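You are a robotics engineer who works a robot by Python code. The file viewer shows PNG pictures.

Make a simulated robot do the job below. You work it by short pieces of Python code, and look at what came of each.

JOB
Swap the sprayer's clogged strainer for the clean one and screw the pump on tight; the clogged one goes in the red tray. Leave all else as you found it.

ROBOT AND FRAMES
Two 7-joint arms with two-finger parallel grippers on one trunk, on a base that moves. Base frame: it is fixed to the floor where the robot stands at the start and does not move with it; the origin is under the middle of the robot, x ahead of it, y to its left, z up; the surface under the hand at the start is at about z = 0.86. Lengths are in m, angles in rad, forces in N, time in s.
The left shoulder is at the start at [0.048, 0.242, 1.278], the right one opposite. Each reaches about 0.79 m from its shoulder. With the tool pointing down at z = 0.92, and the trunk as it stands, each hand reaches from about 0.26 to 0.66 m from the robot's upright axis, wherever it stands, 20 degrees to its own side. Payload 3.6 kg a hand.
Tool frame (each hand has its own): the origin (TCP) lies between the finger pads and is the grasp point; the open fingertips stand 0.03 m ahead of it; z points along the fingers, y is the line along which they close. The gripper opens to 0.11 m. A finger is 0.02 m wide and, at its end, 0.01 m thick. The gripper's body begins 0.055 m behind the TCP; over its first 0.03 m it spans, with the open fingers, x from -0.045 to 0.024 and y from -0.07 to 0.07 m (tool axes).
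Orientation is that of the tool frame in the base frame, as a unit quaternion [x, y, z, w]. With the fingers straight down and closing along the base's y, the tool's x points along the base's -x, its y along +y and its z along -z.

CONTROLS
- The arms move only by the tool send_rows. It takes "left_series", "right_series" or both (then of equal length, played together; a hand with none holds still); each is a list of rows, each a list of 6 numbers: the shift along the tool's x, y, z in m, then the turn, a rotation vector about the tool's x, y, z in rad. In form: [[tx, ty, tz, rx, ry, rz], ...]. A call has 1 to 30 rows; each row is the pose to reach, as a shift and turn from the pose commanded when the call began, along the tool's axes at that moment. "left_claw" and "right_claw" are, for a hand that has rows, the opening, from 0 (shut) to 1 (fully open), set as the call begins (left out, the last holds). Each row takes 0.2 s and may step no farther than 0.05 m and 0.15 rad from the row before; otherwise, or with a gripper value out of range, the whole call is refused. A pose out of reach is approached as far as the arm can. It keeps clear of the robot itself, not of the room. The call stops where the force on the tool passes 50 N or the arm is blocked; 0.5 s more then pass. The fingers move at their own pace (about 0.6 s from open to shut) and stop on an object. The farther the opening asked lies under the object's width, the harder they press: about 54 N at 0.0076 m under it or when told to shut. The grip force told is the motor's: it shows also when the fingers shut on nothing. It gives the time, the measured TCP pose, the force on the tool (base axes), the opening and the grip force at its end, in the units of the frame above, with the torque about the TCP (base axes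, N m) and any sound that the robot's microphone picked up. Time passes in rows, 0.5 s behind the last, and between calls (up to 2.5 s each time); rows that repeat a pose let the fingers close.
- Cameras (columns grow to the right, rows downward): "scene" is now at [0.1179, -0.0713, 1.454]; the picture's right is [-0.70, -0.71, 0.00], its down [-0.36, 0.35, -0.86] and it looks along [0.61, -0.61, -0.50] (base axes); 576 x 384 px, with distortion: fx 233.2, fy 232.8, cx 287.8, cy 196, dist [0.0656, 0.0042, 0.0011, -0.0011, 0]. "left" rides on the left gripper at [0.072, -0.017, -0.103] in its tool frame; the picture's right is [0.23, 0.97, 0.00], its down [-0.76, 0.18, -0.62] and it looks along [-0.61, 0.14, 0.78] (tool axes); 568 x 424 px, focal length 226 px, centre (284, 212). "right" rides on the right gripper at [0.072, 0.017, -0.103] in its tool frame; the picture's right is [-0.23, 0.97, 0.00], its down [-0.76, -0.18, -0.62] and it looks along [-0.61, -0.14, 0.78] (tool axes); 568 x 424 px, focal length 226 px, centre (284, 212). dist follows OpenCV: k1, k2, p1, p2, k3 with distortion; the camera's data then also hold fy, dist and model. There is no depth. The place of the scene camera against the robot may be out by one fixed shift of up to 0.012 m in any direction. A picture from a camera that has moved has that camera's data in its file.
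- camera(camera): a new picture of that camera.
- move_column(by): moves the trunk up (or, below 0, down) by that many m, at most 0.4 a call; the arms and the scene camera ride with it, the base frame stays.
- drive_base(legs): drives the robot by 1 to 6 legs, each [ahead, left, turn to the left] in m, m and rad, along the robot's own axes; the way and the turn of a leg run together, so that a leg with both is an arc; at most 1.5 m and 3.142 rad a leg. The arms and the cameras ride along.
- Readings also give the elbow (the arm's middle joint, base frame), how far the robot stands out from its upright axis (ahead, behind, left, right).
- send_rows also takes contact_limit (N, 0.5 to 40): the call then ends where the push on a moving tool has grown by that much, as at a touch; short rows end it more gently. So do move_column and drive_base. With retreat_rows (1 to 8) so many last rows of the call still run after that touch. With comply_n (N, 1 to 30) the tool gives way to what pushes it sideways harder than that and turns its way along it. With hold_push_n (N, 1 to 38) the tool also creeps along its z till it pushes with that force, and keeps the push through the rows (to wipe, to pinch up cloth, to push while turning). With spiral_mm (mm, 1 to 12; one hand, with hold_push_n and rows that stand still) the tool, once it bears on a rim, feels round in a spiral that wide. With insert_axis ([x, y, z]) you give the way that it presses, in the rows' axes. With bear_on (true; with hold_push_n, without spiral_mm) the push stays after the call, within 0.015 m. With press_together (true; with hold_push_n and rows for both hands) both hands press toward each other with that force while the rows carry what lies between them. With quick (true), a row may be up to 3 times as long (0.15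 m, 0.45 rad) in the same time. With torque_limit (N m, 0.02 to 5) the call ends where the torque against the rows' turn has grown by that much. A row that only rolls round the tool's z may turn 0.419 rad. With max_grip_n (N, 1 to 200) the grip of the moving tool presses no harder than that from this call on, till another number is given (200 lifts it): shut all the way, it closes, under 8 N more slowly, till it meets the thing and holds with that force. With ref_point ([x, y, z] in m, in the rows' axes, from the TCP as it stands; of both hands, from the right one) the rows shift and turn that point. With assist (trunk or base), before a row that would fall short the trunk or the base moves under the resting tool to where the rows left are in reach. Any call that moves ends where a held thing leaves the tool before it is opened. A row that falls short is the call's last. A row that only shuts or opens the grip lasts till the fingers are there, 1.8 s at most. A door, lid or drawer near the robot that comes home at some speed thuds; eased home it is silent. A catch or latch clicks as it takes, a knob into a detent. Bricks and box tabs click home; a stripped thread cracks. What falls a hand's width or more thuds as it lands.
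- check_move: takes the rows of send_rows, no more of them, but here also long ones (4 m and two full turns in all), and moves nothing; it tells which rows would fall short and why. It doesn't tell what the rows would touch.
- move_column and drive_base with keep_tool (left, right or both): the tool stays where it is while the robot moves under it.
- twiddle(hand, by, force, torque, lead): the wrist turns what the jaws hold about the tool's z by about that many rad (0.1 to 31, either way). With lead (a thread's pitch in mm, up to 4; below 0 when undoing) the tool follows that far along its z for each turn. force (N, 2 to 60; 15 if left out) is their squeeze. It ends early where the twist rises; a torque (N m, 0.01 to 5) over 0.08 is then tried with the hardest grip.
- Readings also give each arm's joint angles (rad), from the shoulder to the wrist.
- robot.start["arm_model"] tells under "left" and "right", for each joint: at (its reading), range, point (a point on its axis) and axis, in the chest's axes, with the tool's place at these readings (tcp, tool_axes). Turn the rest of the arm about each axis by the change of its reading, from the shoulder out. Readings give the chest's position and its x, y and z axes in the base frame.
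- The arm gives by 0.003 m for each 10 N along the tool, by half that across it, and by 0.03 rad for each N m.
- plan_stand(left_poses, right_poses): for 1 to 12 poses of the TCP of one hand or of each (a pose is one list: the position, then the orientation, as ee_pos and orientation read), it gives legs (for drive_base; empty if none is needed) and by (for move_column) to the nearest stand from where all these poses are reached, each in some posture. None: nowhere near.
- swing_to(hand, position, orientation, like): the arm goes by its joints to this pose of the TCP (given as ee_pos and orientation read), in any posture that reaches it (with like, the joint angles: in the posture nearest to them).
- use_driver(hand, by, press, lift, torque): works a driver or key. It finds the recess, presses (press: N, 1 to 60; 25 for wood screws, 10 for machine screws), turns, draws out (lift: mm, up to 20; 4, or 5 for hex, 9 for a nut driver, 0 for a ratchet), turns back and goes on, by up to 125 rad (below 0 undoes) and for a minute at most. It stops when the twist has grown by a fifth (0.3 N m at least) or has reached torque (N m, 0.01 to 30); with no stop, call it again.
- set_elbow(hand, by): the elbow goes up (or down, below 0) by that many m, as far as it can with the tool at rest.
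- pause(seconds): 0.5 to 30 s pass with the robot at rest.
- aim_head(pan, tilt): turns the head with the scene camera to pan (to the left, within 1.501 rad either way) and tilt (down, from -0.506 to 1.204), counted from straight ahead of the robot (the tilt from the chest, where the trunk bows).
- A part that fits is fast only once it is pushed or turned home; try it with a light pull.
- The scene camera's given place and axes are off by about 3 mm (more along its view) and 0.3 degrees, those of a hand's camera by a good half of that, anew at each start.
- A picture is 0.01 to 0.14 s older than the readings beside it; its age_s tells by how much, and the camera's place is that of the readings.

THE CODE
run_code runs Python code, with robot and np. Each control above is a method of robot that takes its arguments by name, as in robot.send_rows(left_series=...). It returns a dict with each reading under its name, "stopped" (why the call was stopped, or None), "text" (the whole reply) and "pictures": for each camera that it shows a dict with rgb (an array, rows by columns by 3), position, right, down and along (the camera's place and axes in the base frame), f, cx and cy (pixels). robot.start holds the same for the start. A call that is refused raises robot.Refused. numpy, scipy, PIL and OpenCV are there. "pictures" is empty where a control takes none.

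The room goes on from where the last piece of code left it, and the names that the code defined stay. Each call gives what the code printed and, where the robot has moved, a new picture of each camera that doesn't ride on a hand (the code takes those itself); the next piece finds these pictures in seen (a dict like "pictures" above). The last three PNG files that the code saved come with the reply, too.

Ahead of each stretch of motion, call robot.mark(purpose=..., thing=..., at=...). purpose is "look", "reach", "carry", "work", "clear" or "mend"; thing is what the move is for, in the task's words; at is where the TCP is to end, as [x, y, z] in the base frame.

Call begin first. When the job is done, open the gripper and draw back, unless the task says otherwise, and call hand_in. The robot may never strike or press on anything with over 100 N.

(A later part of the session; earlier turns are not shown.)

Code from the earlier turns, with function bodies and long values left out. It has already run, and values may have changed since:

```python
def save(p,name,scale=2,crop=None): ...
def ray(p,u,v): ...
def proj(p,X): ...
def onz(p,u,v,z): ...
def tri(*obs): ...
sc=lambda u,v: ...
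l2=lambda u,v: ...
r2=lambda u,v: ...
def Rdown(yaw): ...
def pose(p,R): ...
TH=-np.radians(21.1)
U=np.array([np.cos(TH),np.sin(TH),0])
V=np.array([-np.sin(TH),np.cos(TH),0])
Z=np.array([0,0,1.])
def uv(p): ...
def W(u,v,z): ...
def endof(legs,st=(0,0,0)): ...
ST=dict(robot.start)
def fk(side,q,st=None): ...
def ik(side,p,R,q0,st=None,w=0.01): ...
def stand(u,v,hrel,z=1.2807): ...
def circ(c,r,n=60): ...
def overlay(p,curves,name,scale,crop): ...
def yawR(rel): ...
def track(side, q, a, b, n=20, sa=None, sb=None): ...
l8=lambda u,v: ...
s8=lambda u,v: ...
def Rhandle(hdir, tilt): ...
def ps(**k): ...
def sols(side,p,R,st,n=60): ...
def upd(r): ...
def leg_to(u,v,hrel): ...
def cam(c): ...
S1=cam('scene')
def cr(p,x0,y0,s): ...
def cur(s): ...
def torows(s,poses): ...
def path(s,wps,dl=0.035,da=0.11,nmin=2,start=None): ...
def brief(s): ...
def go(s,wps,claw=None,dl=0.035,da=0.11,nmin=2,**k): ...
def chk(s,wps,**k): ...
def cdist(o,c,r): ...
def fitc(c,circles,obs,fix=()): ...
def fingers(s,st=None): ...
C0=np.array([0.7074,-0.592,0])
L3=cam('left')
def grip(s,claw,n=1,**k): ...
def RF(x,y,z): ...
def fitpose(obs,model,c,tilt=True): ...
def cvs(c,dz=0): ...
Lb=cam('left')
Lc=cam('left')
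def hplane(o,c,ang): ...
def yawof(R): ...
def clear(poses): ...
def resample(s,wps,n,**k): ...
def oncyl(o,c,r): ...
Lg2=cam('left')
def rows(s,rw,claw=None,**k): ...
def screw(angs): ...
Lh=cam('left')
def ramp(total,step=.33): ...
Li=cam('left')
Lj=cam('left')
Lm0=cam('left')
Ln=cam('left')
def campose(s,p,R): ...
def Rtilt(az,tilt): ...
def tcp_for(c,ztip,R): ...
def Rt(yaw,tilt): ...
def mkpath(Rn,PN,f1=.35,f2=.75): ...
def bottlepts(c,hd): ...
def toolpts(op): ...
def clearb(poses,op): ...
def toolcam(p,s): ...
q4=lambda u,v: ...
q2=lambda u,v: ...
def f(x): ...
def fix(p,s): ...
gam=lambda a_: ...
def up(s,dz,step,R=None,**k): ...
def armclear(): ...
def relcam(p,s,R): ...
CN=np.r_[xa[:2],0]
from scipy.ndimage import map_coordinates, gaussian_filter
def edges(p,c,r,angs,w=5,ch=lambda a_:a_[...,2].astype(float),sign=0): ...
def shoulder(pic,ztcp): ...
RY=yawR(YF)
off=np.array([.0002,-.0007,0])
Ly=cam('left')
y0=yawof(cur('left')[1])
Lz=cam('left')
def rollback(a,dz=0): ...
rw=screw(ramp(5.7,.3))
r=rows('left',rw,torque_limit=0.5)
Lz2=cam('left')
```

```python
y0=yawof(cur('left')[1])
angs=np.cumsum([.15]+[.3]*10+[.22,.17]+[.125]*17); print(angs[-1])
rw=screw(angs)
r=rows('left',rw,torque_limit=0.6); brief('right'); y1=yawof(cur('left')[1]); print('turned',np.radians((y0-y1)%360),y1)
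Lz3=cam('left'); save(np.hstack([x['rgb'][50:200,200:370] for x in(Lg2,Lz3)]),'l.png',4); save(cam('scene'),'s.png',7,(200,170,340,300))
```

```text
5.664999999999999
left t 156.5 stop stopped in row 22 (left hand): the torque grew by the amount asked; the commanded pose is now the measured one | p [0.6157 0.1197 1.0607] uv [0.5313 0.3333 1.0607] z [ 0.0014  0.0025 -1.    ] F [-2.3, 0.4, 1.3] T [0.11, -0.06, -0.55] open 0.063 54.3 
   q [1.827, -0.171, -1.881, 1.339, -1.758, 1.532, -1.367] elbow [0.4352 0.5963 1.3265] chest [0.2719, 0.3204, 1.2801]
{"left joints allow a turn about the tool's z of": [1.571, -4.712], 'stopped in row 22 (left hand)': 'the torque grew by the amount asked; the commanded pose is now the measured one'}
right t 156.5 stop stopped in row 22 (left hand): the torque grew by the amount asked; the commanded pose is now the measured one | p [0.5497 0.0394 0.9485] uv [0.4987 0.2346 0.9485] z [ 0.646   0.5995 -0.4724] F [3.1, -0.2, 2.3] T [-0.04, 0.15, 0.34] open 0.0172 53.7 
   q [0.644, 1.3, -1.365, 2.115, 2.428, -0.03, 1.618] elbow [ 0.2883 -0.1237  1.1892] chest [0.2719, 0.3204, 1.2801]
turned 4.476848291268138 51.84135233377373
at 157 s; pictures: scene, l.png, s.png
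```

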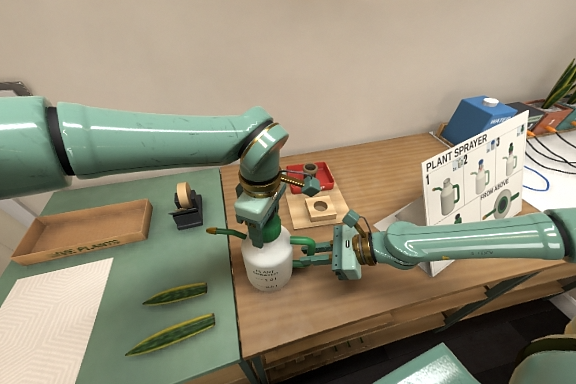

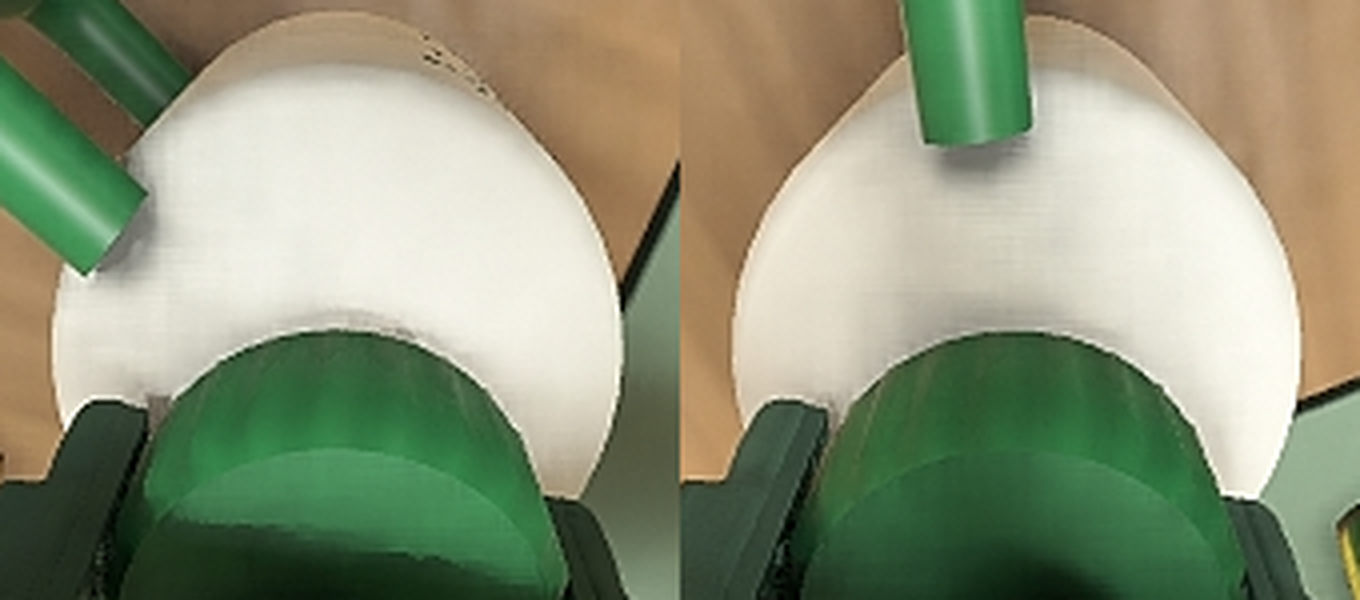

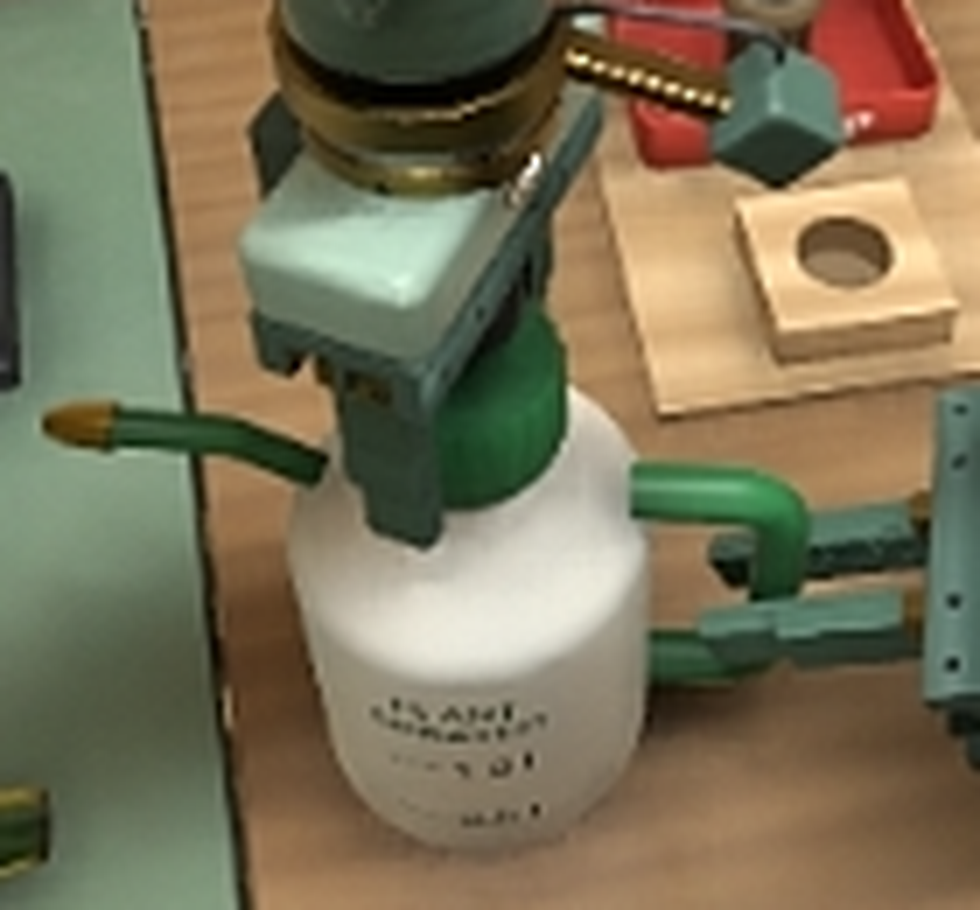

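```python
r=rows('left',screw([.03,.06,.09,.12,.15,.15])); brief('right'); print(np.radians((y0-yawof(cur('left')[1]))%360))
Lz4=cam('left'); save(np.hstack([x['rgb'][50:200,200:370] for x in(Lz3,Lz4)]),'l.png',4)
```

```text
left t 157.9 stop None | p [0.6195 0.1181 1.0621] uv [0.5354 0.3332 1.0621] z [ 0.0076 -0.0064 -0.9999] F [3.0, -7.4, 0.6] T [-0.19, -0.21, 1.37] open 0.063 53.8 
   q [1.831, -0.175, -1.885, 1.33, -1.756, 1.522, -1.452] elbow [0.4319 0.5934 1.3247] chest [0.2717, 0.3204, 1.2801]
{"left joints allow a turn about the tool's z of": [1.396, -4.887]}
right t 157.9 stop None | p [0.5466 0.0404 0.9493] uv [0.4954 0.2345 0.9493] z [ 0.6621  0.5856 -0.4677] F [-4.0, 9.6, 4.6] T [-0.18, -0.13, -0.41] open 0.0172 54.1 
   q [0.641, 1.302, -1.377, 2.135, 2.414, 0.016, 1.607] elbow [ 0.2891 -0.1252  1.189 ] chest [0.2717, 0.3204, 1.2801]
4.5593200229421225
at 158 s; pictures: scene, l.png
```

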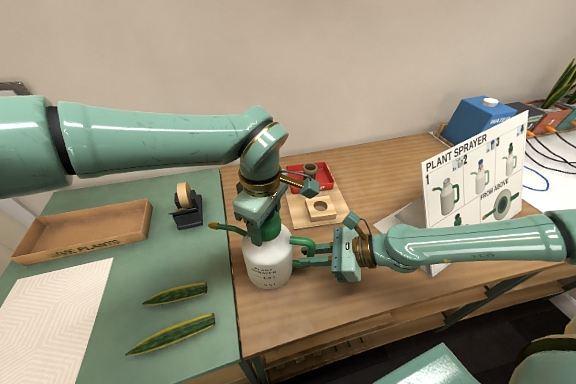

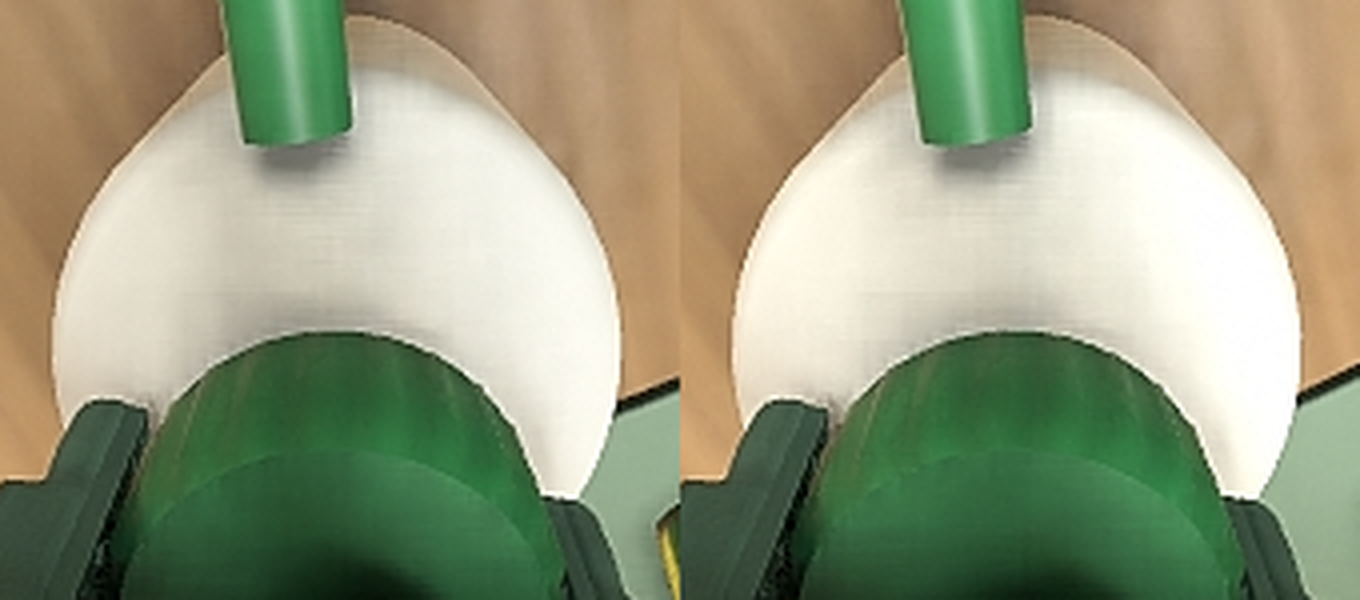

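```python
def wid(p,rows_,xl,xr,ch,w=7):
    img=gaussian_filter(ch(p['rgb'].astype(float)),.7); out=[]
    for y in rows_:
        e_=[]
        for x0 in(xl,xr):
            t=np.arange(x0-w,x0+w,.05); v=map_coordinates(img,[np.full_like(t,y),t],order=3); e_.append(t[np.argmax(np.abs(np.gradient(v)))])
        out.append(e_[1]-e_[0])
    return np.median(out)
for n,p in[('Lb',Lb),('Lc',Lc),('Lg2',Lg2),('Lh',Lh),('Li',Li),('Lz2',Lz2),('Lz3',Lz3),('Lz4',Lz4)]:
    print(n,'bottle',round(wid(p,range(130,140),214,355,lambda a_:a_[...,2]),2),'knob',round(wid(p,range(232,238),240,327,lambda a_:a_[...,1],4),2))
save(gam(np.hstack([x['rgb'][120:260,205:365] for x in(Lg2,Lz4)])),'l.png',5)
```

```text
Lb bottle 142.8 knob 91.0
Lc bottle 142.88 knob 90.95
Lg2 bottle 142.63 knob 91.0
Lh bottle 142.05 knob 91.03
Li bottle 140.65 knob 90.9
Lz2 bottle 140.17 knob 90.8
Lz3 bottle 141.95 knob 90.85
Lz4 bottle 141.93 knob 90.93
at 158 s; pictures: l.png
```

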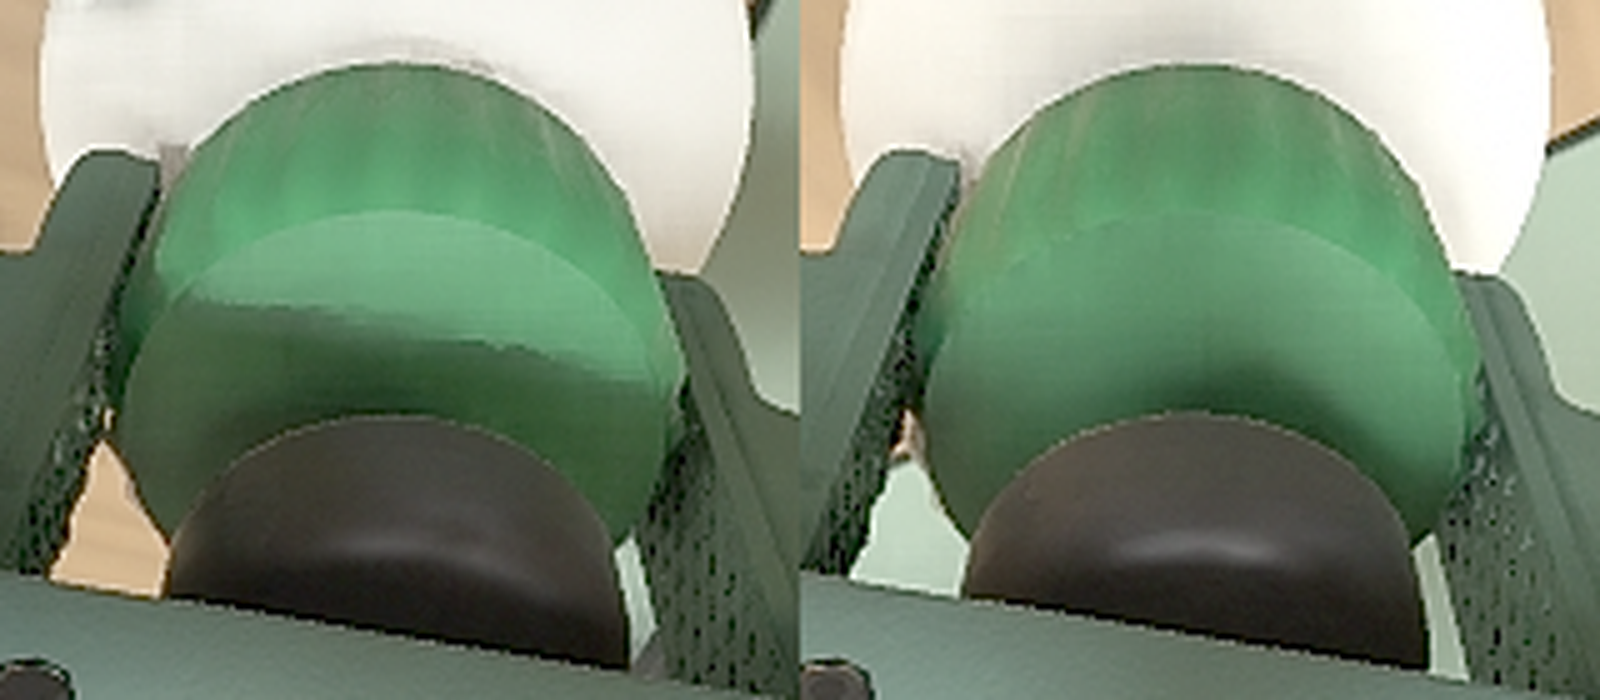

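```python
RPARK=W(.365,.14,1.02)
robot.mark(purpose='clear',thing="sprayer's handle",at=[float(x) for x in RPARK])
grip('right',0.55); brief('left')
Lz5=cam('left'); p,R=cur('left'); rc=relcam(Lz5,'left',yawR(0))
g_=Lz5['rgb'].astype(int); m_=(g_[...,1]-g_[...,0]>35)&(g_[...,1]-g_[...,2]>25); offs=[]
for y in(30,45,60,75):
    xs_=np.where(m_[y,230:320])[0]+230; X=onz(rc,(xs_.min()+xs_.max())/2,y,1.0-1.061); offs.append(np.degrees(np.arctan2(X[1],X[0])-TH))
HOFF2=(np.median(offs)+180)%360-180; print(offs,HOFF2,'handle now',yawof(R)+HOFF2)
YH=-79-HOFF2; print('home yaw',YH)
pr_,Rr_=cur('right')
pr=path('right',[(pr_-Rr_.apply(Z)*.055,Rr_),(RPARK,Rr_)],dl=.025)
pl=[(p,R)]*3+path('left',[(p+.025*Z,yawR(yawof(R))),(W(.565,.315,1.172),yawR(YH+52.6))],dl=.02,da=.12)
pr=pr+[pr[-1]]*(len(pl)-len(pr))
m=robot.check_move(left_series=torows('left',pl),right_series=torows('right',pr))['text']; print(len(pl),m,clear(pr),clear([(RPARK-V*d,Rr_) for d in np.linspace(0,.7,30)]))
if 'every row' in m and abs(yawof(R)+HOFF2+112)<10:
    robot.mark(purpose='carry',thing='sprayer',at=[0.7074,-0.592,1.061])
    upd(robot.send_rows(left_series=torows('left',pl),right_series=torows('right',pr))); brief('left'); brief('right')
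    pts=fk('right',ST['right_joint angles'])[2]; print([uv(x) for x in pts[[3,5]]])
    save(cam('left'),'l.png',1.5)
```

```text
right t 159.0 stop None | p [0.5466 0.0405 0.949 ] uv [0.4954 0.2346 0.949 ] z [ 0.661   0.5827 -0.4728] F [0.1, -0.4, -0.6] T [0.0, -0.01, -0.02] open 0.0605 0.1 
   q [0.66, 1.304, -1.4, 2.138, 2.412, 0.028, 1.6] elbow [ 0.2896 -0.1248  1.1882] chest [0.2719, 0.3203, 1.2801]
{'left_mean force': [0.03, -2.16, 0.75], 'right_mean force': [-0.93, 1.33, 1.0], "right joints allow a turn about the tool's z of": [1.745, -6.283]}
left t 159.0 stop None | p [0.6176 0.1187 1.0609] uv [0.5335 0.3331 1.0609] z [ 0.  0. -1.] F [0.3, 0.1, 0.2] T [0.0, 0.01, -0.01] open 0.063 54.0 
   q [1.831, -0.173, -1.887, 1.333, -1.749, 1.525, -1.501] elbow [0.4319 0.5934 1.3247] chest [0.2719, 0.3203, 1.2801]
[np.float64(200.15935718188447), np.float64(200.14852800563162), np.float64(200.40950922362305), np.float64(200.1148369493239)] -159.84605740624193 handle now -115.4292541553833
home yaw 80.84605740624193
19 every row is in reach 0.06159090068684967 0.044741357801424436
left t 163.5 stop None | p [0.6406 0.0913 1.1717] uv [0.5648 0.3158 1.1717] z [ 0.0033 -0.0022 -1.    ] F [0.3, 0.1, -2.4] T [0.03, -0.02, 0.02] open 0.063 53.5 
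   q [1.997, -0.258, -1.787, 1.061, -1.682, 1.784, -0.234] elbow [0.4178 0.5655 1.375 ] chest [0.272, 0.32, 1.2807]
right t 163.5 stop None | p [ 0.395  -0.0036  1.0186] uv [0.3698 0.1388 1.0186] z [ 0.6567  0.5888 -0.4712] F [-0.6, 0.4, -0.5] T [-0.02, 0.01, -0.04] open 0.0605 0.1 
   q [-1.157, 0.775, 0.653, 2.435, 2.176, -0.838, 2.032] elbow [ 0.0293 -0.0953  1.1924] chest [0.272, 0.32, 1.2807]
[array([ 0.0278, -0.0938,  1.1878]), array([ 0.2932, -0.0105,  1.1079])]
at 164 s; pictures: scene, l.png
```

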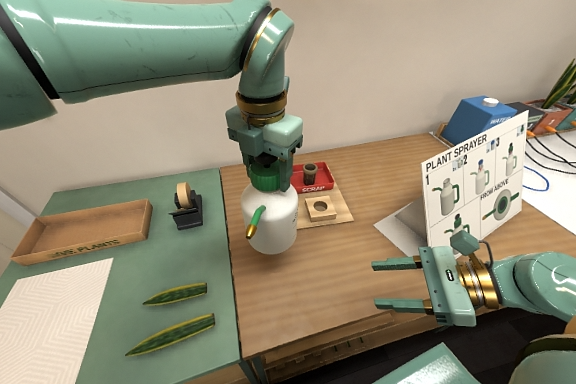

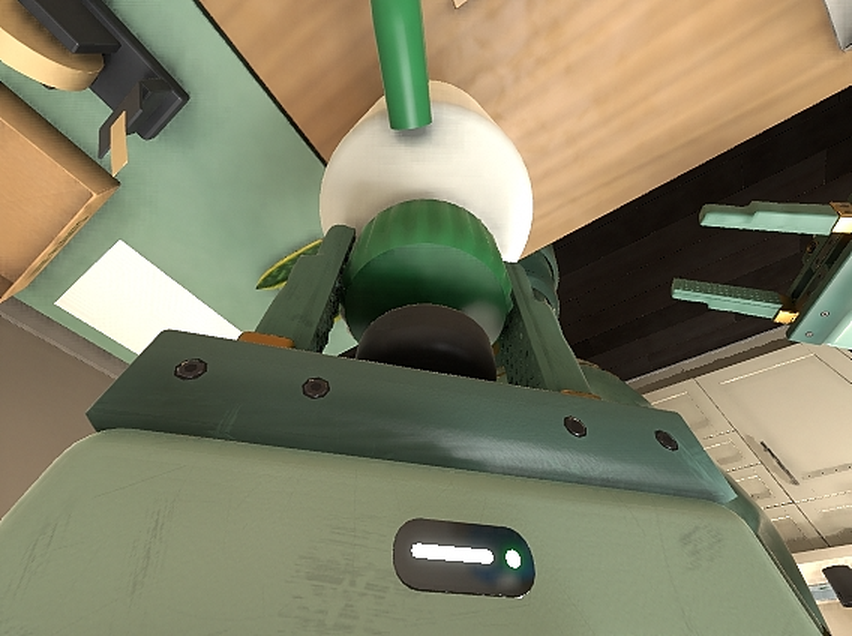

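```python
robot.mark(purpose='carry',thing='sprayer',at=[0.7074,-0.592,1.061])
lg=leg_to(0.104,-0.283,7); print(lg)
r=upd(robot.drive_base(legs=[lg],keep_tool='left')); brief('left'); brief('right'); print(uv(np.array(ST['robot x, y, heading'][:2])),np.degrees(ST['robot x, y, heading'][2]-TH),ST['stands out'])
r=upd(robot.aim_head(pan=0.72,tilt=0.6))
b=np.r_[ST['robot x, y, heading'][:2],0]; p,R=cur('left')
print('radius now',np.linalg.norm((p-b)[:2]),'home',np.linalg.norm((C0-b)[:2]))
turn=np.arctan2(*(C0-b)[[1,0]])-np.arctan2(*(p-b)[[1,0]]); print(np.degrees(turn))
```

```text
[-0.0924879663075331, -0.6695802899682252, -0.0030914245312004818]
left t 182.7 stop None | p [0.6385 0.0847 1.1712] uv [0.5652 0.3089 1.1712] z [ 0.0033 -0.0022 -1.    ] F [-0.6, 0.4, -2.6] T [0.04, 0.01, 0.01] open 0.063 53.9 
   q [2.08, 0.885, -2.197, 0.82, -1.785, 1.887, -1.695] elbow [0.296  0.2062 1.356 ] chest [0.0188, -0.315, 1.2822]
right t 182.7 stop None | p [ 0.1407 -0.638   1.0186] uv [ 0.3609 -0.5446  1.0186] z [ 0.6582  0.5863 -0.4723] F [-0.5, -1.0, 0.2] T [-0.03, 0.01, -0.02] open 0.0605 0.1 
   q [-1.157, 0.775, 0.653, 2.435, 2.176, -0.838, 2.03] elbow [ 0.0168 -0.7762  1.1893] chest [0.0188, -0.315, 1.2822]
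[ 0.1016 -0.2931] 7.234421357834079 [0.615, 0.305, 0.598, 0.546]
radius now 0.7601475975098521 home 0.7714301070090537
-52.766367143460535
at 184 s; pictures: scene
```

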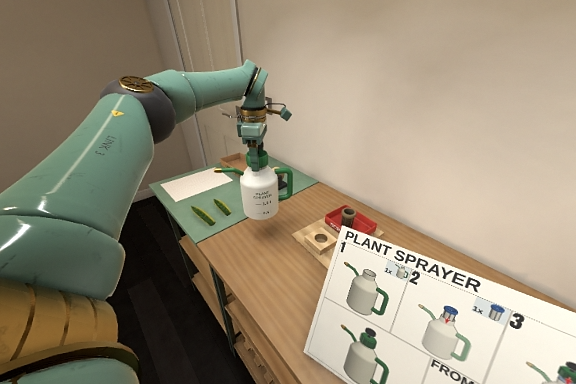

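```python
r=upd(robot.drive_base(legs=[[0,0,float(turn)]])); brief('left'); print(ST['robot x, y, heading'])
RHm=yawR(YH)
if r['stopped'] is None and ST['left_opening']>.058 and np.linalg.norm((cur('left')[0]-C0)[:2])<.05:
    chk('left',[(C0+1.057*Z,RHm)])
    go('left',[(C0+1.072*Z,RHm)],dl=.022)
    go('left',[(C0+1.054*Z,RHm)],dl=.004,contact_limit=4)
Lend=fix(cam('left'),'left'); save(np.hstack([L3['rgb'],Lend['rgb']]),'l.png',1.4)
```

```text
left t 187.3 stop None | p [ 0.6956 -0.5869  1.1712] uv [ 0.8602 -0.2971  1.1712] z [ 0.001  -0.0017 -1.    ] F [-0.7, 0.3, -3.6] T [0.0, -0.01, -0.04] open 0.063 53.6 
   q [2.08, 0.885, -2.197, 0.82, -1.785, 1.887, -1.695] elbow [ 0.6135 -0.1439  1.3536] chest [0.0014, -0.3341, 1.2812]
[-0.0071, -0.3059, -1.163]
5 every row is in reach
left t 189.6 stop None | p [ 0.7079 -0.5919  1.0725] uv [ 0.8735 -0.2974  1.0725] z [-0.0035 -0.002  -1.    ] F [0.2, 0.2, -3.4] T [0.01, -0.07, -0.03] open 0.063 53.9 
   q [1.82, 0.869, -2.105, 0.737, -1.695, 1.665, -1.628] elbow [ 0.6238 -0.1599  1.3032] chest [0.0012, -0.3343, 1.2812]
{"left joints allow a turn about the tool's z of": [1.396, -4.538]}
left t 191.2 stop stopped in row 6 (left hand): the force on the tool changed by as much as was asked; the commanded pose now lies on the row's line, as far along as the tool got | p [ 0.7058 -0.5921  1.061 ] uv [ 0.8716 -0.2983  1.061 ] z [-0.0007 -0.0027 -1.    ] F [0.0, -0.6, -0.3] T [0.07, -0.05, 0.0] open 0.063 54.1 
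   q [1.794, 0.869, -2.094, 0.737, -1.688, 1.641, -1.625] elbow [ 0.6203 -0.1583  1.2981] chest [0.001, -0.3334, 1.2811]
{"left joints allow a turn about the tool's z of": [1.396, -4.538], 'stopped in row 6 (left hand)': "the force on the tool changed by as much as was asked; the commanded pose now lies on the row's line, as far along as the tool got"}
at 191 s; pictures: scene, l.png
```

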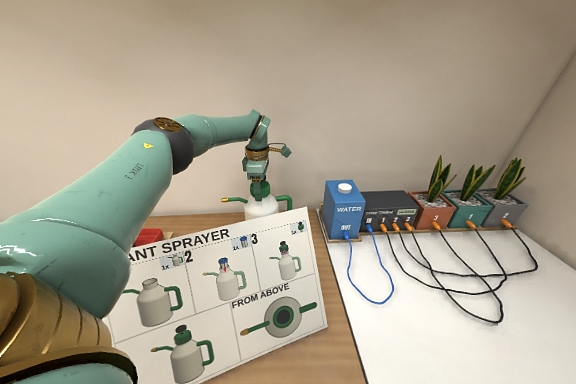

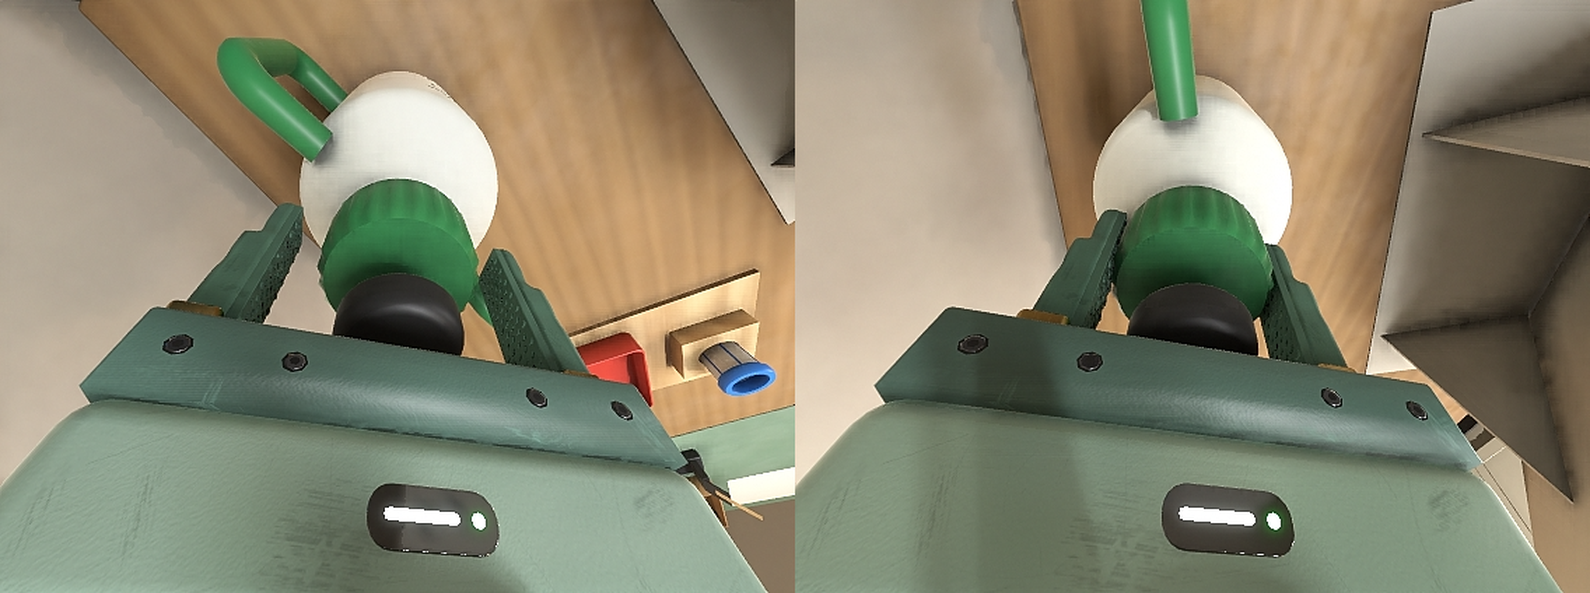

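```python
END=W(.74,-.31,1.26)
robot.mark(purpose='clear',thing='sprayer',at=[float(x) for x in END])
grip('left',0.85)
p,R=cur('left')
go('left',[(p+.05*Z,RHm),(p+.10*Z-.004*U,RHm),(END,yawR(55))],dl=.028)
Sfin=cam('scene'); Lfin=cam('left')
save(np.hstack([x['rgb'][150:240,205:330] for x in(S1,Sfin)]),'s.png',6); save(Lfin,'l.png',2)
```

```text
left t 192.0 stop None | p [ 0.7075 -0.5922  1.0612] uv [ 0.8733 -0.2978  1.0612] z [ 0.  0. -1.] F [0.6, 0.0, -0.1] T [0.03, 0.0, -0.02] open 0.0938 0.0 
   q [1.794, 0.867, -2.094, 0.731, -1.688, 1.642, -1.628] elbow [ 0.6219 -0.1616  1.2987] chest [0.0011, -0.3334, 1.2812]
{'left_mean force': [0.1, -0.42, -0.29], 'right_mean force': [0.05, 0.09, 0.07], "left joints allow a turn about the tool's z of": [1.396, -4.538]}
left t 195.2 stop None | p [ 0.5769 -0.556   1.2591] uv [ 0.7384 -0.311   1.2591] z [-0.0037  0.0051 -1.    ] F [0.5, -0.3, 0.3] T [-0.04, 0.0, -0.01] open 0.0938 0.1 
   q [2.442, 1.059, -2.168, 1.457, -1.974, 2.154, -1.813] elbow [ 0.5876 -0.0675  1.3963] chest [0.0035, -0.3336, 1.2826]
{"left joints allow a turn about the tool's z of": [1.222, -5.236]}
at 195 s; pictures: scene, s.png, l.png
```

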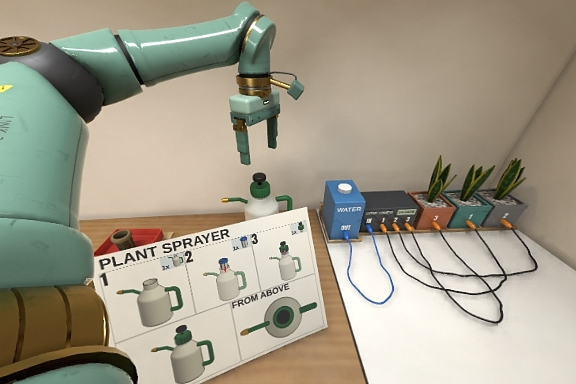

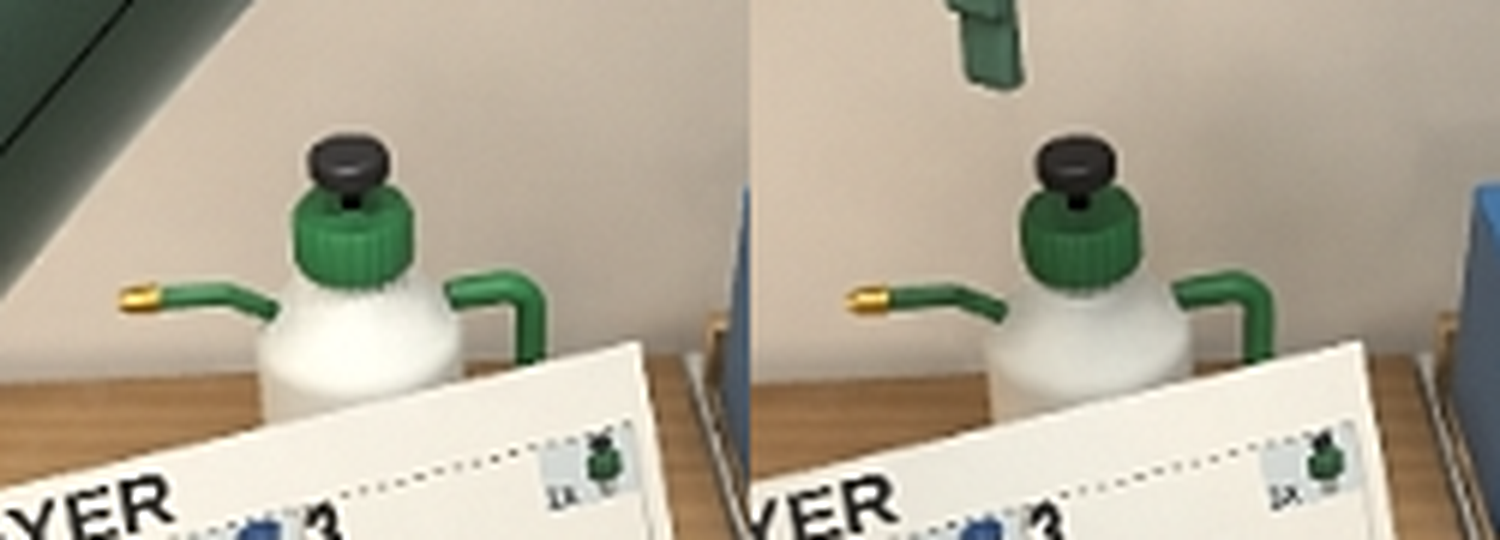

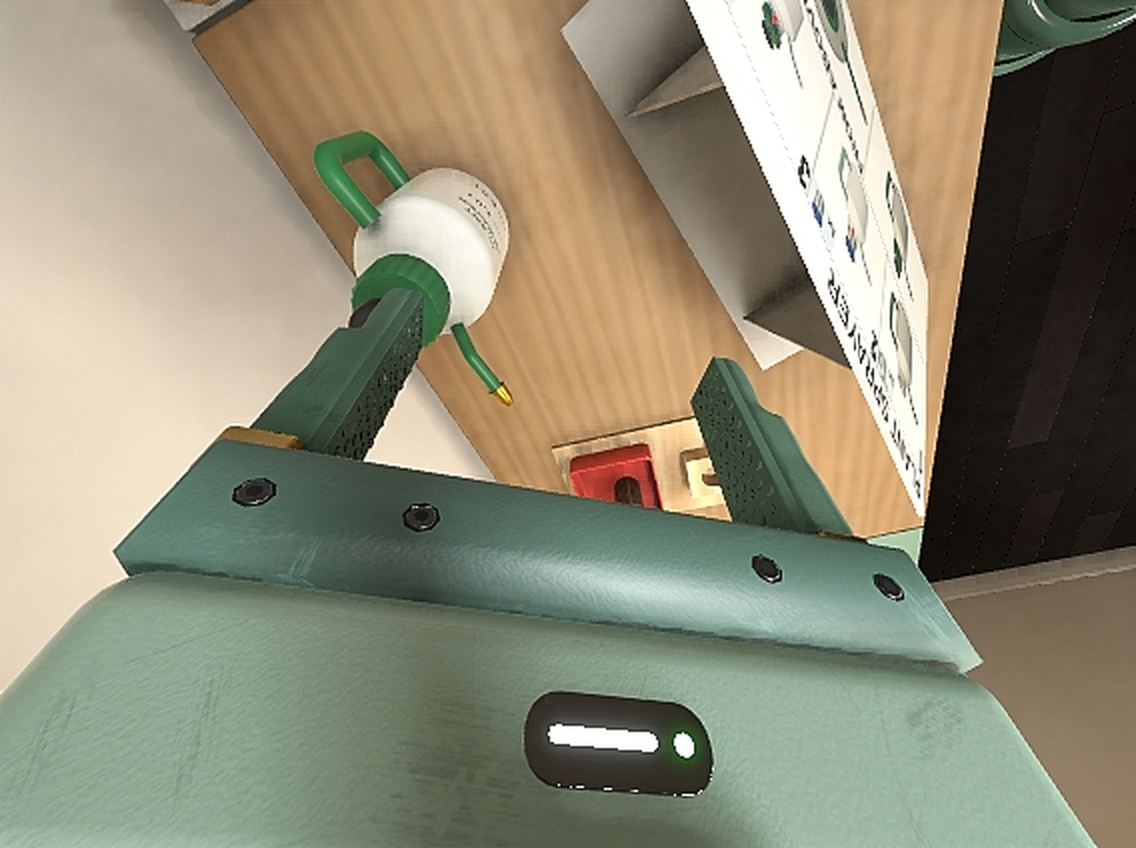

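Request:
hand_in()

```text
Handed in.
```

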